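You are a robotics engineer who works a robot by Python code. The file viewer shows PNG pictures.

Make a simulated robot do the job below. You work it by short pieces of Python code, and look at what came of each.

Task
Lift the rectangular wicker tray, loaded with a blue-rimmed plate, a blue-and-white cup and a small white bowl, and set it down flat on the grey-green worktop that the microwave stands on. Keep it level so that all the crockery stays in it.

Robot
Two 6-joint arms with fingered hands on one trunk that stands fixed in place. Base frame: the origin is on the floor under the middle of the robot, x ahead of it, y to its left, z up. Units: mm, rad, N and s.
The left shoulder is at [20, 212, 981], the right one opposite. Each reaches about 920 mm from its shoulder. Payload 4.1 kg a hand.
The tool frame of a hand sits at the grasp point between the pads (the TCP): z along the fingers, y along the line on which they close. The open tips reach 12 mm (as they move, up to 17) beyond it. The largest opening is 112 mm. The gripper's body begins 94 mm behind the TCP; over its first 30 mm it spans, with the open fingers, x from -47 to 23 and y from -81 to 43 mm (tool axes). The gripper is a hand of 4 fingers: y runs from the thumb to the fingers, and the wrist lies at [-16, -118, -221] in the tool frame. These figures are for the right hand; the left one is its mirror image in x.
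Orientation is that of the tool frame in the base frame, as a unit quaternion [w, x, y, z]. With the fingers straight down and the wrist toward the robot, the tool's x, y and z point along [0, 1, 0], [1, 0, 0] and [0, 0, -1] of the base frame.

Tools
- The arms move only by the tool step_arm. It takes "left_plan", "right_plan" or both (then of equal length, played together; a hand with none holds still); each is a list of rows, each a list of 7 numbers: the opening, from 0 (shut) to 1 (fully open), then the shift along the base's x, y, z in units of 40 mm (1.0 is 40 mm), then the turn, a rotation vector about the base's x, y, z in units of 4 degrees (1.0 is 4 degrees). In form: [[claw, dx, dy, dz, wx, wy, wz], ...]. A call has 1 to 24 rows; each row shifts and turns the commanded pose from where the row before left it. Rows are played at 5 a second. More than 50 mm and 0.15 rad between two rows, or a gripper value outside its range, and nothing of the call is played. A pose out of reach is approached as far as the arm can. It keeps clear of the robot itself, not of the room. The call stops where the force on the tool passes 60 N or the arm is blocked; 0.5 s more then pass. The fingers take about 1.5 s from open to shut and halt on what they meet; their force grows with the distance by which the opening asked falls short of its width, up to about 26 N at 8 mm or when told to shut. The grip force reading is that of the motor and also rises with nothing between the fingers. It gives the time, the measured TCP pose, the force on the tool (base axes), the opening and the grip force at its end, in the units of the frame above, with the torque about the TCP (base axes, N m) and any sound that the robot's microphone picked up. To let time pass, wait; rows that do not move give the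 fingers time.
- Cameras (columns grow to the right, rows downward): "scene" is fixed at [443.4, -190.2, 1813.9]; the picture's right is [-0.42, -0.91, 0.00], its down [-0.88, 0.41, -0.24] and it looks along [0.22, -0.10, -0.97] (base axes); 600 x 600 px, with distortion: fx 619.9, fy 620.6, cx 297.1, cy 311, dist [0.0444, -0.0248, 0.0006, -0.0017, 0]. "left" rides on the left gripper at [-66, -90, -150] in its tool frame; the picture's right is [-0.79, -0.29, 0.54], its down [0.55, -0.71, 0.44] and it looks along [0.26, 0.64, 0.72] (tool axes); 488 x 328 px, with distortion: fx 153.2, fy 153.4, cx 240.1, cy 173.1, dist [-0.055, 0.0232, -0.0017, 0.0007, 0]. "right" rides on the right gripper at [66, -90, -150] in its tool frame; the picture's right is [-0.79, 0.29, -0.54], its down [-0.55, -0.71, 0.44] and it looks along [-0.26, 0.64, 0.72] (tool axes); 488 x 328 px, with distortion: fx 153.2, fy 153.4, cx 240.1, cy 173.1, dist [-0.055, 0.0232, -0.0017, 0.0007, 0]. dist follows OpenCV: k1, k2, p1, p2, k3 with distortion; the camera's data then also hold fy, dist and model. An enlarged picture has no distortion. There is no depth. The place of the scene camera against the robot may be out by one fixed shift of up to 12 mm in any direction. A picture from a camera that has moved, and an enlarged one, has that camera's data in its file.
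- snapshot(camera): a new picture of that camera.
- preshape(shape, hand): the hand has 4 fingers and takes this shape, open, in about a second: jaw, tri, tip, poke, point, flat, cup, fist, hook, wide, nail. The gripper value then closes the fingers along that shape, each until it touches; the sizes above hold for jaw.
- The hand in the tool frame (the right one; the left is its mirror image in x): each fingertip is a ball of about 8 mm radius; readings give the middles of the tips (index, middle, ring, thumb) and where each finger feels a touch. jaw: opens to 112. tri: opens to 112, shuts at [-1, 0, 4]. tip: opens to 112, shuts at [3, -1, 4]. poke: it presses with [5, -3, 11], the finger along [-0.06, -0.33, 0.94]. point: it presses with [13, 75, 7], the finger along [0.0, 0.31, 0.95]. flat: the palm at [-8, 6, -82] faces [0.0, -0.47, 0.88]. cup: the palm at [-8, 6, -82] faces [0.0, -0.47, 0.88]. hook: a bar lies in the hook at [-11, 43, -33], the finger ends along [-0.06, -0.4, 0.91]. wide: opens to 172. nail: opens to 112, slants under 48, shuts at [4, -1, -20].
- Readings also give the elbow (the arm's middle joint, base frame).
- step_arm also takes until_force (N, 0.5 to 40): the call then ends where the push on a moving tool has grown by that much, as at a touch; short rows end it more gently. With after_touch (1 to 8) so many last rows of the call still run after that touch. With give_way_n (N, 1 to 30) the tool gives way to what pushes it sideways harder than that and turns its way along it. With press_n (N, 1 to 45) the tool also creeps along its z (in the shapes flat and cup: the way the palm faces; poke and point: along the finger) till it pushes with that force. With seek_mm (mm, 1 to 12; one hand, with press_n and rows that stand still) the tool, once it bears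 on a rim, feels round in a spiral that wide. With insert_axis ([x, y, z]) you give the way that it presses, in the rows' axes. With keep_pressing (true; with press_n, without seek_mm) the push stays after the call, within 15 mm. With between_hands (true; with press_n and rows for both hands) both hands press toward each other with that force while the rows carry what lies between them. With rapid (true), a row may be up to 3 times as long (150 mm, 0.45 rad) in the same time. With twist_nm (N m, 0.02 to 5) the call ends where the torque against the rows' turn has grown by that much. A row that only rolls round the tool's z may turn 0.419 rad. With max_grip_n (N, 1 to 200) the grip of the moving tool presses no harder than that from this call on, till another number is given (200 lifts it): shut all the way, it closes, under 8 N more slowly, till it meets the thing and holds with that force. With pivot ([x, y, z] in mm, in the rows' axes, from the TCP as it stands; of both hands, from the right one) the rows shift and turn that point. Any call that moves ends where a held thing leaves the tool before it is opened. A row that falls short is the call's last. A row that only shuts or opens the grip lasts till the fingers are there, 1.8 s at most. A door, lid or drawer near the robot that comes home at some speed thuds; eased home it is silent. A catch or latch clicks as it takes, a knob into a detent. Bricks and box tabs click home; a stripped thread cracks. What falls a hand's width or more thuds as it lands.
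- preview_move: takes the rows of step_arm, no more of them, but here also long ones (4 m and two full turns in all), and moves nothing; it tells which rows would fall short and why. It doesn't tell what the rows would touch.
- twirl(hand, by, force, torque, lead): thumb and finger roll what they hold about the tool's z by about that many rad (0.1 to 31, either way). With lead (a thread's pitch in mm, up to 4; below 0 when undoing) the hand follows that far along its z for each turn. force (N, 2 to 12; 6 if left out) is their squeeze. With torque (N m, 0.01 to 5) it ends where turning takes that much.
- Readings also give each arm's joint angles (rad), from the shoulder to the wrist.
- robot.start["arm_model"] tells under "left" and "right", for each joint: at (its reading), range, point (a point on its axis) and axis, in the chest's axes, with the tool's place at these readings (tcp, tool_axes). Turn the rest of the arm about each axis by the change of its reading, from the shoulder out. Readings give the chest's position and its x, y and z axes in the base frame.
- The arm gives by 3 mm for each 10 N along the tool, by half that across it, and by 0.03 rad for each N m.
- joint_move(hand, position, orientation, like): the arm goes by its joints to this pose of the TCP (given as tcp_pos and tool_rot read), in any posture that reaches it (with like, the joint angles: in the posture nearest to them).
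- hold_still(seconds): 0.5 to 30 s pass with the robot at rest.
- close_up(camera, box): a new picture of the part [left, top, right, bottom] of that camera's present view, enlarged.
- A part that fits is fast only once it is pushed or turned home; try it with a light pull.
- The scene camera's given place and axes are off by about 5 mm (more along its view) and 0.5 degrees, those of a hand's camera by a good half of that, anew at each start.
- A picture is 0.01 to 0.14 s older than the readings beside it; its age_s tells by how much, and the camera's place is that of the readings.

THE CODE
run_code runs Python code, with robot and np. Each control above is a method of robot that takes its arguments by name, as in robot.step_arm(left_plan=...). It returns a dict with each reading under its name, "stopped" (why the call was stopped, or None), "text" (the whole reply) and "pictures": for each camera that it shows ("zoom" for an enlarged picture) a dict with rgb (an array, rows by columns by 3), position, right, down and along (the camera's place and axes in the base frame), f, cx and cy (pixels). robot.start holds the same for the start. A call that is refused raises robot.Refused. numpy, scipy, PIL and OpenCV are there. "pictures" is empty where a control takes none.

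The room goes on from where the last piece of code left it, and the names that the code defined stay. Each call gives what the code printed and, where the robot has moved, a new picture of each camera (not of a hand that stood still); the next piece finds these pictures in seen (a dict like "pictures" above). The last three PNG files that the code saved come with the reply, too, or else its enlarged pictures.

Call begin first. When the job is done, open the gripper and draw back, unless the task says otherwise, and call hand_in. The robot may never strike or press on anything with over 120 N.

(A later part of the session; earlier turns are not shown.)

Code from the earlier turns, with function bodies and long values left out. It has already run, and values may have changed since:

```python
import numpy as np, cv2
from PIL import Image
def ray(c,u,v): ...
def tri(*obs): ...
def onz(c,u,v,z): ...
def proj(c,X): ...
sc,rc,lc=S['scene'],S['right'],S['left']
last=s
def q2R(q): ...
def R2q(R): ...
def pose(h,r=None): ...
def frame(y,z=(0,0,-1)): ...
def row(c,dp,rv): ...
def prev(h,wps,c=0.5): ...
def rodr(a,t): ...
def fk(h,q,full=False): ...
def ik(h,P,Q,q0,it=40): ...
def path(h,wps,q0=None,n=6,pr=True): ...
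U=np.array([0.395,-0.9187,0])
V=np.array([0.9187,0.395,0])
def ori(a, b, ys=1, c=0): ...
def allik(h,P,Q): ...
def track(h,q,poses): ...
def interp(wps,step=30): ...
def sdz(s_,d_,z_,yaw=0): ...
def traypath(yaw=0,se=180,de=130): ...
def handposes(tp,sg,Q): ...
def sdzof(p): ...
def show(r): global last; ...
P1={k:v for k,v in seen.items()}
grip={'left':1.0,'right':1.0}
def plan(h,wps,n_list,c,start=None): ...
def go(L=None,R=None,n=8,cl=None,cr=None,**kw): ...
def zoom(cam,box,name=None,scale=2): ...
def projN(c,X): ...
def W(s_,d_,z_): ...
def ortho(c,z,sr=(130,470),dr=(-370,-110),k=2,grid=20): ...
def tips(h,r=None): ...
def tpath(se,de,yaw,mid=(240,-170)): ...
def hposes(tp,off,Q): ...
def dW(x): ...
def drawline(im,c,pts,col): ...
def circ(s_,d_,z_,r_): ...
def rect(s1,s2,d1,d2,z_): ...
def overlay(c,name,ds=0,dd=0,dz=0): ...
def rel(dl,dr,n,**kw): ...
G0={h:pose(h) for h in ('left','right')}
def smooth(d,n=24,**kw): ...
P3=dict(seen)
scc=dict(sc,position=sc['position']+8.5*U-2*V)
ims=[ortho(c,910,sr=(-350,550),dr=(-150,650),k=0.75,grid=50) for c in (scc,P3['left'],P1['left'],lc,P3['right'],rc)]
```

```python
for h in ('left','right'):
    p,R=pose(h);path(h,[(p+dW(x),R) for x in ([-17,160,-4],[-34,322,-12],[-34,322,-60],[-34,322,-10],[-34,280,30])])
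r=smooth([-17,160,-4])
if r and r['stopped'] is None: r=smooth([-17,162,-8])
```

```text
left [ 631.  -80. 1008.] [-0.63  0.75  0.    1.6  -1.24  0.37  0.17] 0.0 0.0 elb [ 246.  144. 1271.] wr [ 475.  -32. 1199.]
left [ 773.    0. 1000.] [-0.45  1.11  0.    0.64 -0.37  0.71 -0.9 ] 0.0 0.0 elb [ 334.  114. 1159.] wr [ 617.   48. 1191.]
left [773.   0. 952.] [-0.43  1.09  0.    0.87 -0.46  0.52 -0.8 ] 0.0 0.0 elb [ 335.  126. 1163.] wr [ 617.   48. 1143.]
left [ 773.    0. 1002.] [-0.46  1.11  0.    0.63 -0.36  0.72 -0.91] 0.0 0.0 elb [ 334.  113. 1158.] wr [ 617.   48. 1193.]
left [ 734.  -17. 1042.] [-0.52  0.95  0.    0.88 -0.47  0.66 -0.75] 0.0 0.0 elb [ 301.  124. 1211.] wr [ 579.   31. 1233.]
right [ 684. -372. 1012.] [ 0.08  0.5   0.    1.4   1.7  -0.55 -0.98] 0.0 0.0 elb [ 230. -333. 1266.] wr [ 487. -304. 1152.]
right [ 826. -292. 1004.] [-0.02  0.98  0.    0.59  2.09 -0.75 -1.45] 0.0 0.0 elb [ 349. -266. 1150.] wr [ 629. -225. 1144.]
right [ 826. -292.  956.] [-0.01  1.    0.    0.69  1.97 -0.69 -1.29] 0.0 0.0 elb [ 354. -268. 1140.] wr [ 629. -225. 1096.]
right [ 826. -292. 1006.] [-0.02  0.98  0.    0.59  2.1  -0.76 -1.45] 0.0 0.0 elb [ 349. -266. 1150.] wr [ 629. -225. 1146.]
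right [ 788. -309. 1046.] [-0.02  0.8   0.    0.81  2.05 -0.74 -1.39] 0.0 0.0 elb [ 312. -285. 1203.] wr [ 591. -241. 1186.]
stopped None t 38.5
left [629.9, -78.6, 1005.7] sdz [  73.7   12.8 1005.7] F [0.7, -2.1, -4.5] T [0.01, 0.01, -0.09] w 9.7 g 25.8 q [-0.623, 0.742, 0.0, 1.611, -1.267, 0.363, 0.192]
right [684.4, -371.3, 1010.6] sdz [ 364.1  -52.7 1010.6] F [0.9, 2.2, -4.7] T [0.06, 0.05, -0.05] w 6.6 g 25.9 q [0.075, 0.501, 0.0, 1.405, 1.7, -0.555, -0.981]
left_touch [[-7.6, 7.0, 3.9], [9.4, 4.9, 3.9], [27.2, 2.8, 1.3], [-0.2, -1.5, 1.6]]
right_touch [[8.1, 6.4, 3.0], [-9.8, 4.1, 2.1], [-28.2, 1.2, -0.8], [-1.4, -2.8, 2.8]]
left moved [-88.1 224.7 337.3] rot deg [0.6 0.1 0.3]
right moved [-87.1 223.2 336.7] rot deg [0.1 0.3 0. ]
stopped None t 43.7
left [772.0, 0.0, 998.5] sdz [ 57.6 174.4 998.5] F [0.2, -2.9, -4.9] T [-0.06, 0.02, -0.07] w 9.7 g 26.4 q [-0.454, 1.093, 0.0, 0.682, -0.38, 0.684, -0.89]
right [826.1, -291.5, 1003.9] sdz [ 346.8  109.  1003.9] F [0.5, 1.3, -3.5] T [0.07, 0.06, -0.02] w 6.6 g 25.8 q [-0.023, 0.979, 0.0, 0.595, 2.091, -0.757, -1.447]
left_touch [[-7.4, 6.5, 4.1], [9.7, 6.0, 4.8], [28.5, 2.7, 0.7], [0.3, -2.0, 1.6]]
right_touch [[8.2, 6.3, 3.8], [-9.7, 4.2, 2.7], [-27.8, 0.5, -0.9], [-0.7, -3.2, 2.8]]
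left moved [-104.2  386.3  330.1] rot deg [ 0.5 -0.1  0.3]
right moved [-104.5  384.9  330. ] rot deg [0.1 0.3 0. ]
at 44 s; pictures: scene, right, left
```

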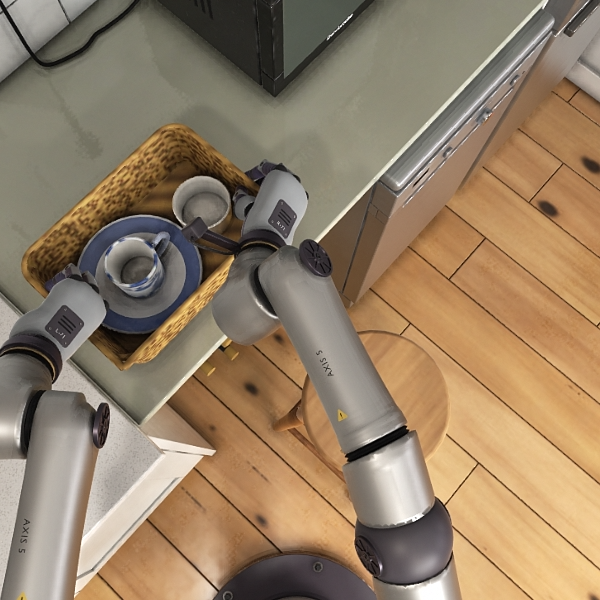

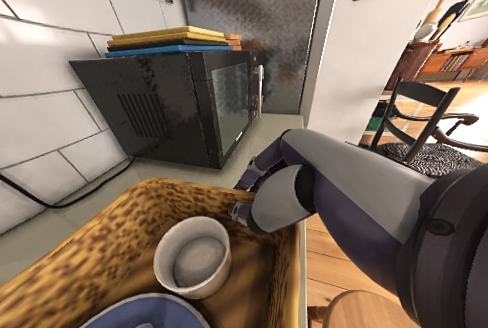

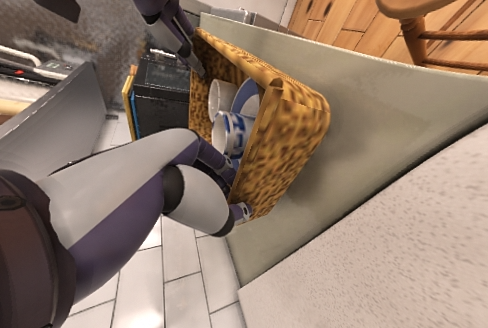

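```python
r=rel([0,0,-24],[0,0,-24],10,until_force=4)
if r['stopped'] is None:
    r=rel([0,0,-36],[0,0,-36],24,until_force=3)
r=robot.hold_still(seconds=0.8);show(r);print(r['left_mean force'],r['right_mean force'])
```

```text
stopped None t 46.2
left [772.1, 0.4, 974.6] sdz [ 57.3 174.7 974.6] F [0.5, -2.8, -5.1] T [-0.04, 0.04, -0.06] w 9.7 g 26.1 q [-0.44, 1.079, 0.0, 0.801, -0.422, 0.585, -0.841]
right [826.3, -291.6, 978.9] sdz [346.9 109.1 978.9] F [0.3, 2.7, -5.2] T [0.07, 0.01, -0.03] w 6.4 g 26.0 q [-0.014, 0.986, 0.0, 0.653, 2.032, -0.717, -1.367]
left_touch [[-8.0, 7.6, 4.3], [10.1, 5.8, 3.7], [27.8, 3.7, 1.6], [0.0, -2.0, 1.1]]
right_touch [[7.0, 6.1, 2.8], [-10.2, 4.4, 2.4], [-27.6, 1.4, -0.8], [-1.0, -2.9, 2.8]]
stopped stopped in row 14 (left hand): the force on the tool changed by as much as was asked; the commanded pose now lies on the row's line, as far along as the tool got t 49.4
left [770.8, -0.0, 958.6] sdz [ 57.1 173.3 958.6] F [0.7, -1.7, -3.4] T [-0.03, -0.06, -0.1] w 9.3 g 26.0 q [-0.431, 1.075, 0.0, 0.869, -0.459, 0.52, -0.803]
right [825.1, -292.7, 963.4] sdz [347.5 107.6 963.4] F [0.1, 1.7, -3.9] T [0.09, 0.04, -0.03] w 6.4 g 25.9 q [-0.009, 0.997, 0.0, 0.684, 1.99, -0.696, -1.311]
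left_touch [[-8.2, 8.2, 3.9], [9.8, 6.1, 4.0], [27.7, 4.1, 0.6], [-0.5, -2.0, 1.0]]
right_touch [[7.8, 5.7, 3.0], [-9.8, 3.3, 1.8], [-27.6, 0.8, -0.6], [-0.9, -2.8, 3.2]]
stopped None t 50.2
left [770.7, -0.0, 958.6] sdz [ 57.1 173.2 958.6] F [0.4, -2.1, -3.9] T [0.0, -0.02, -0.09] w 9.3 g 25.5 q [-0.431, 1.073, 0.0, 0.871, -0.459, 0.52, -0.803]
right [825.1, -292.6, 963.5] sdz [347.4 107.6 963.5] F [0.5, 2.4, -2.6] T [0.09, 0.04, -0.04] w 6.4 g 25.5 q [-0.009, 0.997, 0.0, 0.684, 1.99, -0.696, -1.311]
left_touch [[-7.6, 7.6, 4.2], [9.7, 5.5, 3.2], [27.0, 3.5, 0.6], [0.1, -2.8, 0.9]]
right_touch [[7.7, 5.5, 3.4], [-10.5, 3.8, 1.8], [-28.5, 0.2, -0.3], [-0.9, -3.0, 2.4]]
[0.9, -2.25, -3.08] [0.06, 1.74, -2.6]
at 50 s; pictures: scene, right, left
```

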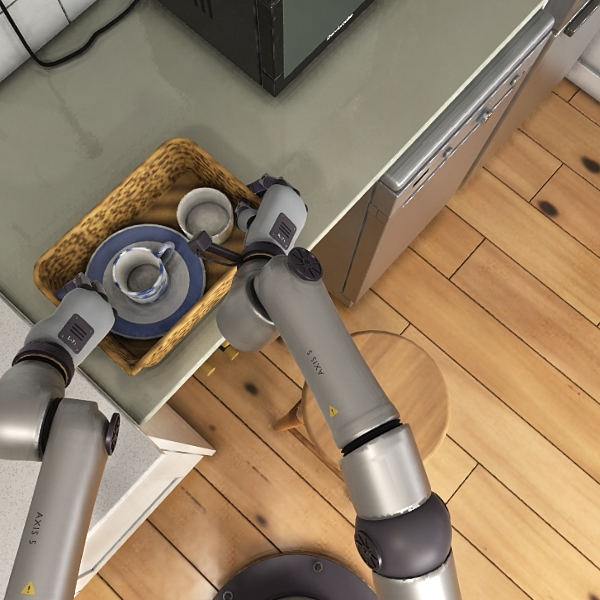

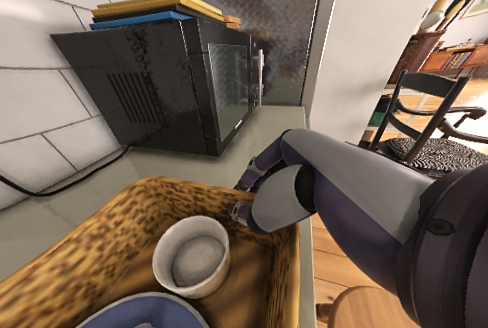

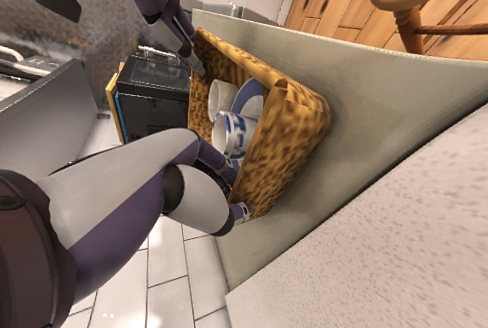

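```python
for i in range(6):
    fl,fr=last['left_mean force'][2],last['right_mean force'][2]
    if fl>-0.6 and fr>-0.6: break
    r=robot.step_arm(left_plan=[row(0,[0,0,-0.7 if fl<-0.6 else 0],[0,0,0])],right_plan=[row(0,[0,0,-0.7 if fr<-0.6 else 0],[0,0,0])])
    r=robot.hold_still(seconds=0.7);last={**last,**r};print(r['left_tcp_pos'],r['right_tcp_pos'],r['left_mean force'],r['right_mean force'],r['left_torque'],r['right_torque'])
```

```text
[770.6, 0.1, 958.7] [825.1, -292.7, 963.4] [0.35, -2.08, -3.36] [-0.11, 2.62, -1.23] [-0.06, -0.05, -0.06] [0.06, 0.01, -0.01]
[770.6, -0.1, 958.6] [825.1, -292.6, 963.3] [-0.83, -1.11, -1.52] [0.09, 1.12, -0.87] [-0.06, -0.03, -0.03] [0.09, 0.02, -0.02]
[770.4, -0.1, 958.2] [824.9, -292.5, 963.0] [0.54, -0.68, 2.09] [0.67, 0.03, 2.31] [-0.08, -0.05, -0.05] [0.09, 0.03, -0.02]
at 54 s; pictures: scene
```

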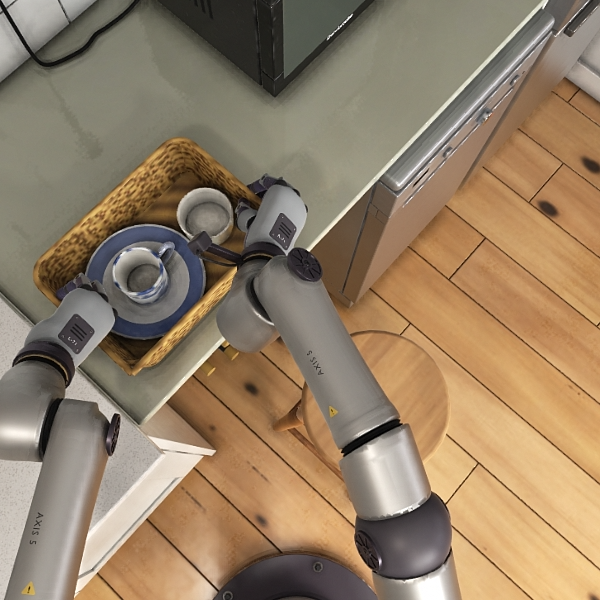

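```python
rows=[row(c,[0,0,0],[0,0,0]) for c in (0.04,0.08,0.12,0.16,0.2,0.24,0.24,0.24)]
grip['left']=grip['right']=0.24
r=robot.step_arm(left_plan=rows,right_plan=rows);show(r);print(r['left_mean force'],r['right_mean force'])
Y1=zoom('left',[170,60,370,240],'y1.png')
Y2=zoom('right',[140,130,330,300],'y2.png')
```

```text
stopped None t 57.2
left [770.5, -0.1, 958.5] sdz [ 57.1 173.  958.5] F [0.0, -0.2, -0.1] T [-0.01, 0.01, 0.0] w 25.4 g 0.1 q [-0.431, 1.077, 0.0, 0.867, -0.463, 0.524, -0.799]
right [825.0, -292.5, 963.4] sdz [347.2 107.6 963.4] F [-0.1, -0.4, 0.0] T [-0.02, 0.01, 0.02] w 27.8 g 0.1 q [-0.009, 0.997, 0.0, 0.686, 1.984, -0.695, -1.307]
[0.01, -0.16, -0.42] [-0.04, -0.14, -0.18]
at 57 s; pictures: scene, right, left, y1.png, y2.png
```

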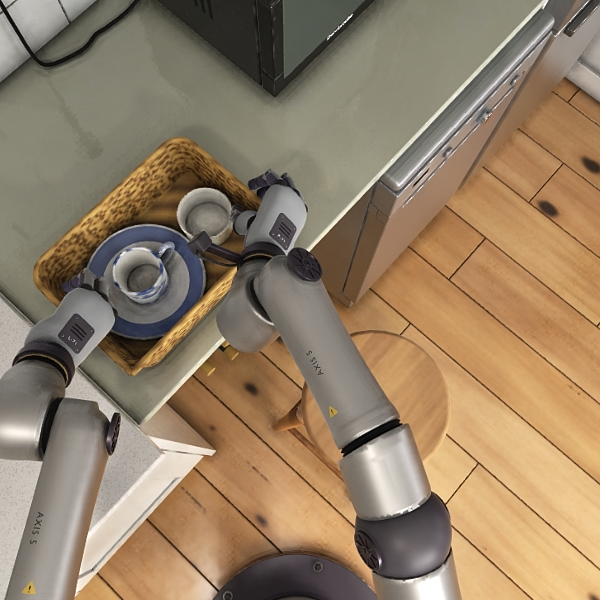

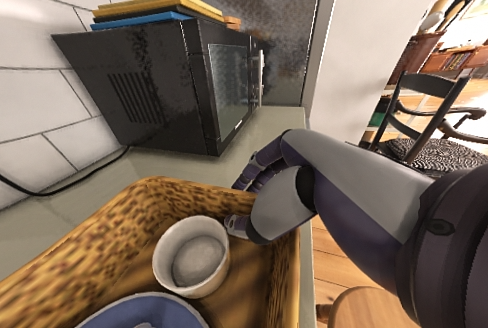

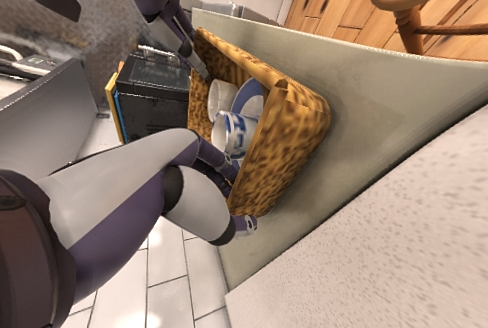

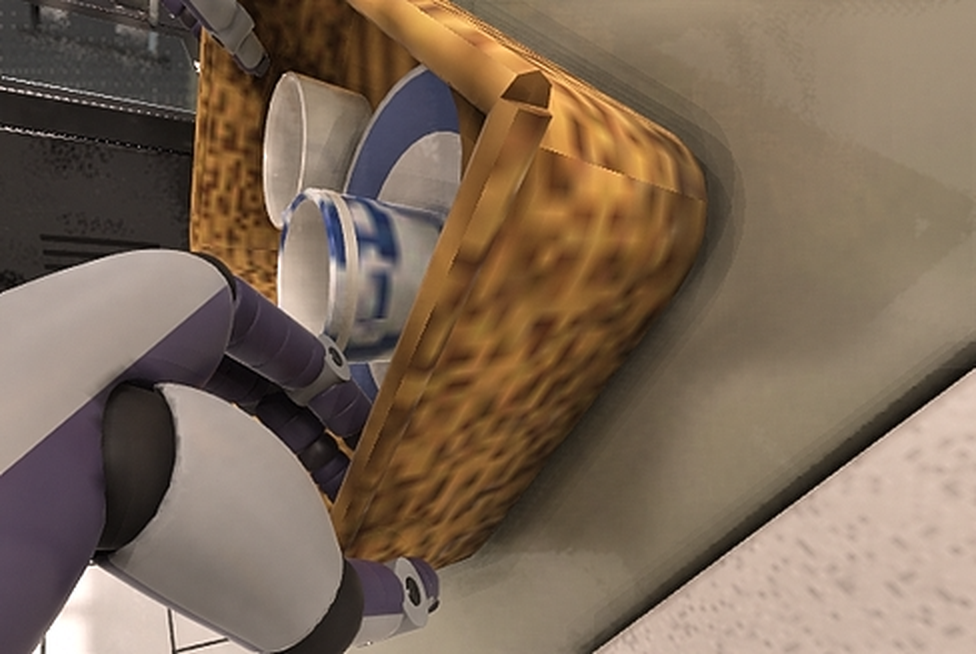

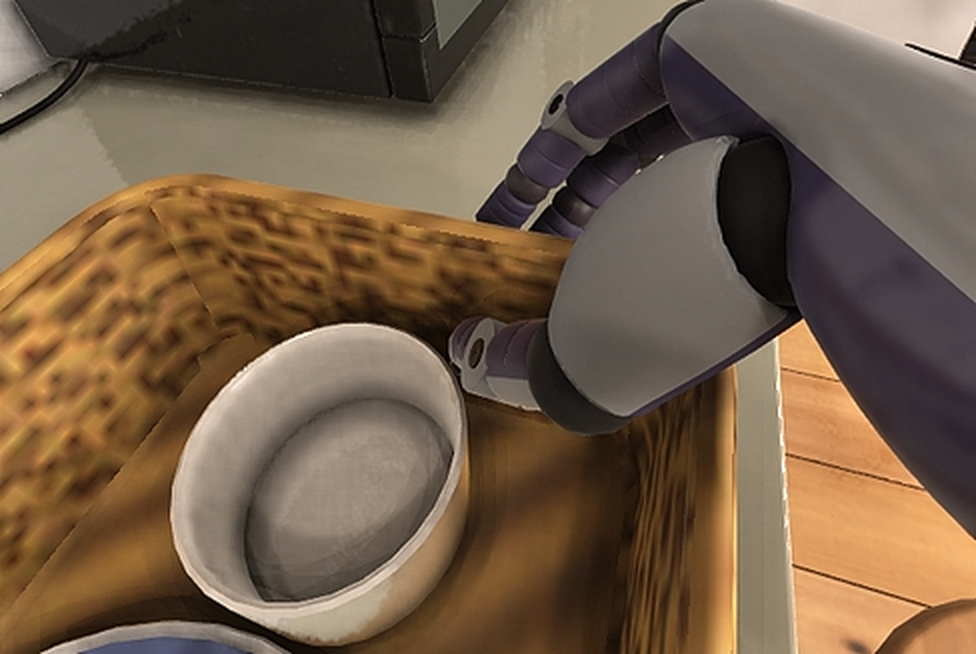

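```python
r=rel([0,-12,55],[0,-12,55],12,until_force=4)
if r['stopped'] is None:
    r=rel([0,-35,35],[0,-35,35],6,until_force=5)
if r['stopped'] is None:
    dl,dr=[-90,-220,50],[70,-240,30]
    pv=robot.preview_move(left_plan=[row(.24,dW(dl)/14,[0,0,0])]*14,right_plan=[row(.24,dW(dr)/14,[0,0,0])]*14);print(pv['text'])
    if 'every row is in reach' in pv['text']:
        r=rel(dl,dr,14)
        grip['left']=grip['right']=1.0
        r=rel([0,0,0],[0,0,0],4)
r=robot.hold_still(seconds=2);show(r)
Y3=zoom('scene',[0,110,310,420],'y3.png')
```

```text
stopped None t 60.1
left [760.1, -6.0, 1012.5] sdz [  58.4  161.1 1012.5] F [0.9, 0.3, -0.2] T [0.0, 0.0, -0.02] w 25.4 g 0.1 q [-0.475, 1.045, 0.0, 0.757, -0.414, 0.667, -0.841]
right [814.1, -296.6, 1015.0] sdz [ 346.7   96.  1015. ] F [0.4, 0.8, -0.9] T [0.01, 0.0, 0.03] w 27.9 g 0.1 q [-0.024, 0.918, 0.0, 0.679, 2.066, -0.745, -1.415]
stopped None t 62.6
left [728.1, -19.7, 1046.8] sdz [  58.3  126.3 1046.8] F [0.3, -0.2, 0.4] T [-0.02, -0.03, 0.02] w 25.4 g 0.0 q [-0.532, 0.93, 0.0, 0.922, -0.494, 0.648, -0.723]
right [783.0, -311.1, 1050.8] sdz [ 347.7   61.7 1050.8] F [-0.7, 0.6, 0.1] T [0.03, -0.04, 0.01] w 27.9 g 0.1 q [-0.024, 0.775, 0.0, 0.841, 2.047, -0.737, -1.389]
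every row is in reach
left fingertips at the last pose, as now bent (base frame): [[496.0, -42.0, 1086.0], [509.0, -37.0, 1099.0], [521.0, -34.0, 1114.0], [484.0, -1.0, 1096.0]]
right fingertips at the last pose, as now bent (base frame): [[606.0, -486.0, 1085.0], [593.0, -493.0, 1073.0], [579.0, -502.0, 1064.0], [583.0, -450.0, 1075.0]]
stopped None t 65.9
left [490.6, -22.1, 1096.4] sdz [ -33.3  -92.8 1096.4] F [-0.1, 0.4, 0.7] T [-0.04, -0.01, -0.03] w 25.4 g 0.0 q [-0.791, 0.311, 0.0, 1.993, -1.157, 0.494, 0.197]
right [589.8, -471.2, 1079.5] sdz [ 418.5 -179.1 1079.5] F [0.3, 0.4, -0.2] T [0.0, -0.02, 0.03] w 27.9 g 0.0 q [0.339, 0.201, 0.0, 1.546, 2.108, -0.356, -1.506]
stopped None t 71.7
left [490.9, -22.0, 1096.2] sdz [ -33.2  -92.5 1096.2] F [0.4, 0.2, 0.1] T [-0.01, 0.03, -0.01] w 105.9 g 0.1 q [-0.791, 0.312, 0.0, 1.991, -1.152, 0.496, 0.192]
right [590.0, -471.1, 1079.3] sdz [ 418.5 -178.8 1079.3] F [0.1, -0.5, -0.5] T [-0.02, 0.0, -0.03] w 105.6 g 0.0 q [0.337, 0.202, 0.0, 1.546, 2.107, -0.358, -1.506]
stopped None t 73.8
left [490.9, -22.0, 1096.2] sdz [ -33.2  -92.5 1096.2] F [-0.3, 0.3, 0.6] T [-0.04, -0.01, -0.02] w 105.9 g 0.0 q [-0.791, 0.312, 0.0, 1.991, -1.152, 0.496, 0.192]
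right [590.0, -471.1, 1079.3] sdz [ 418.5 -178.8 1079.3] F [0.5, -0.6, -0.8] T [0.01, 0.03, -0.02] w 105.6 g 0.0 q [0.337, 0.202, 0.0, 1.546, 2.107, -0.358, -1.506]
at 74 s; pictures: scene, right, left, y3.png
```

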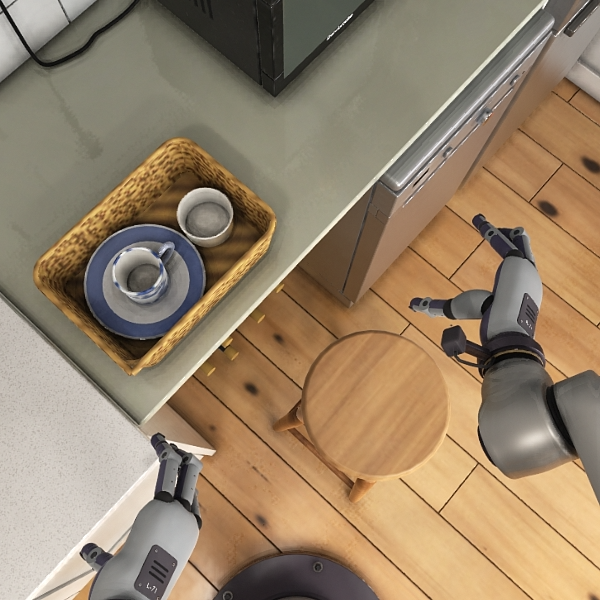

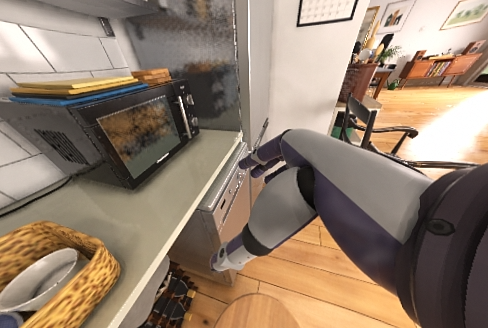

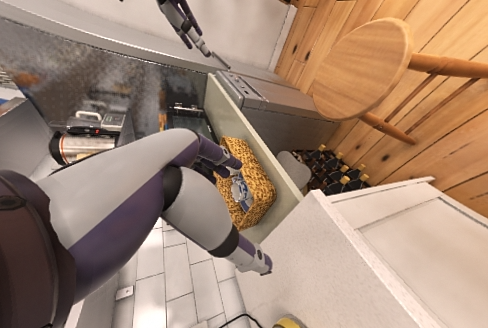

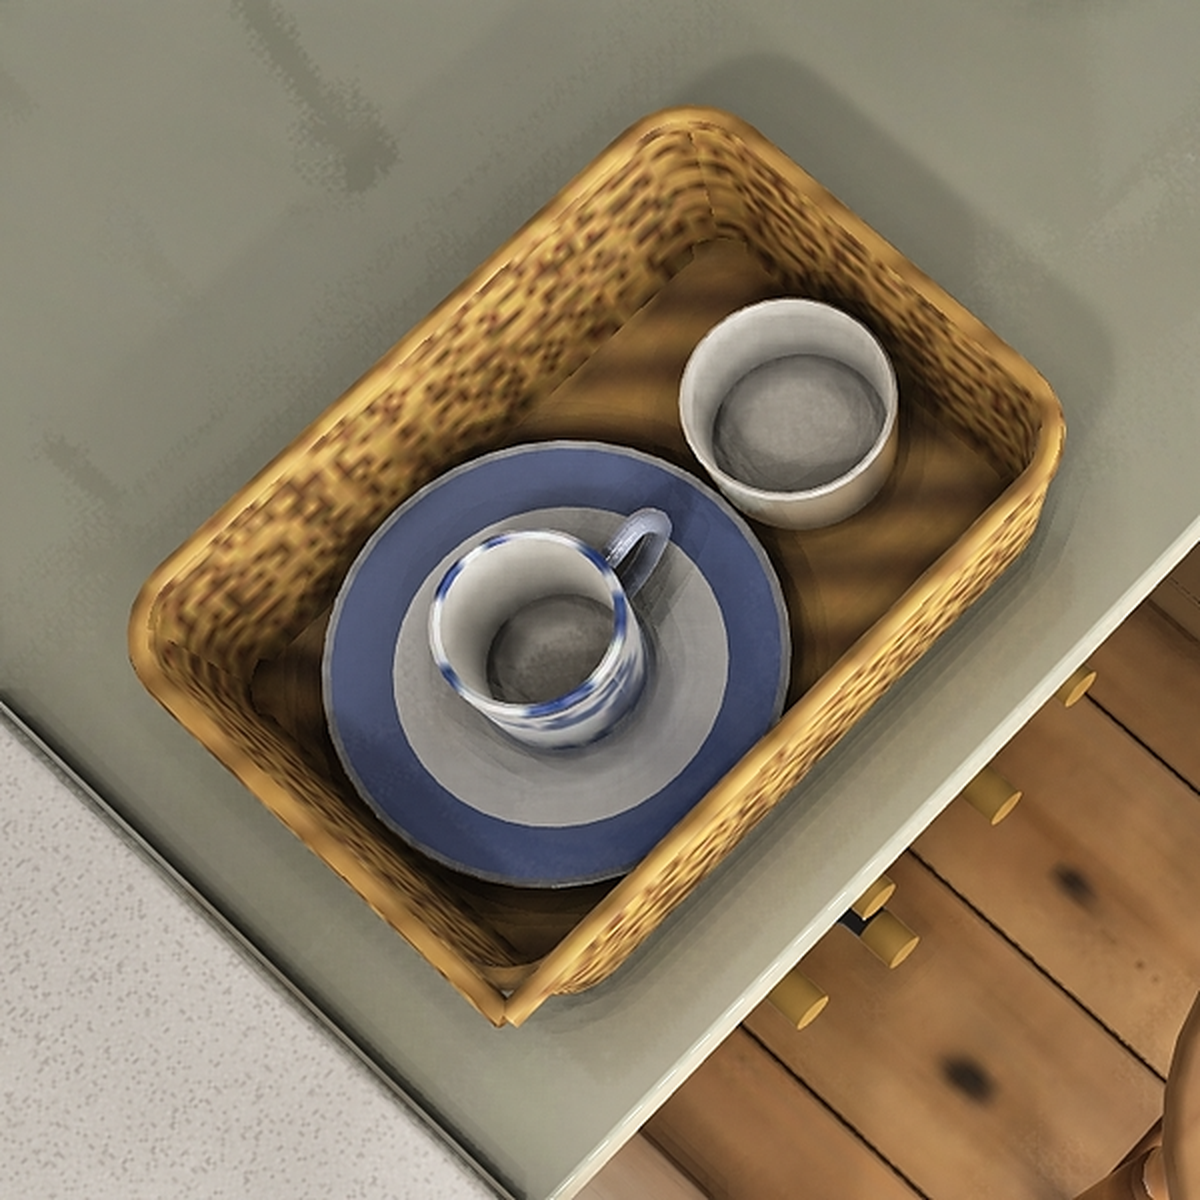

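Request:
hand_in()

```text
Handed in.
```

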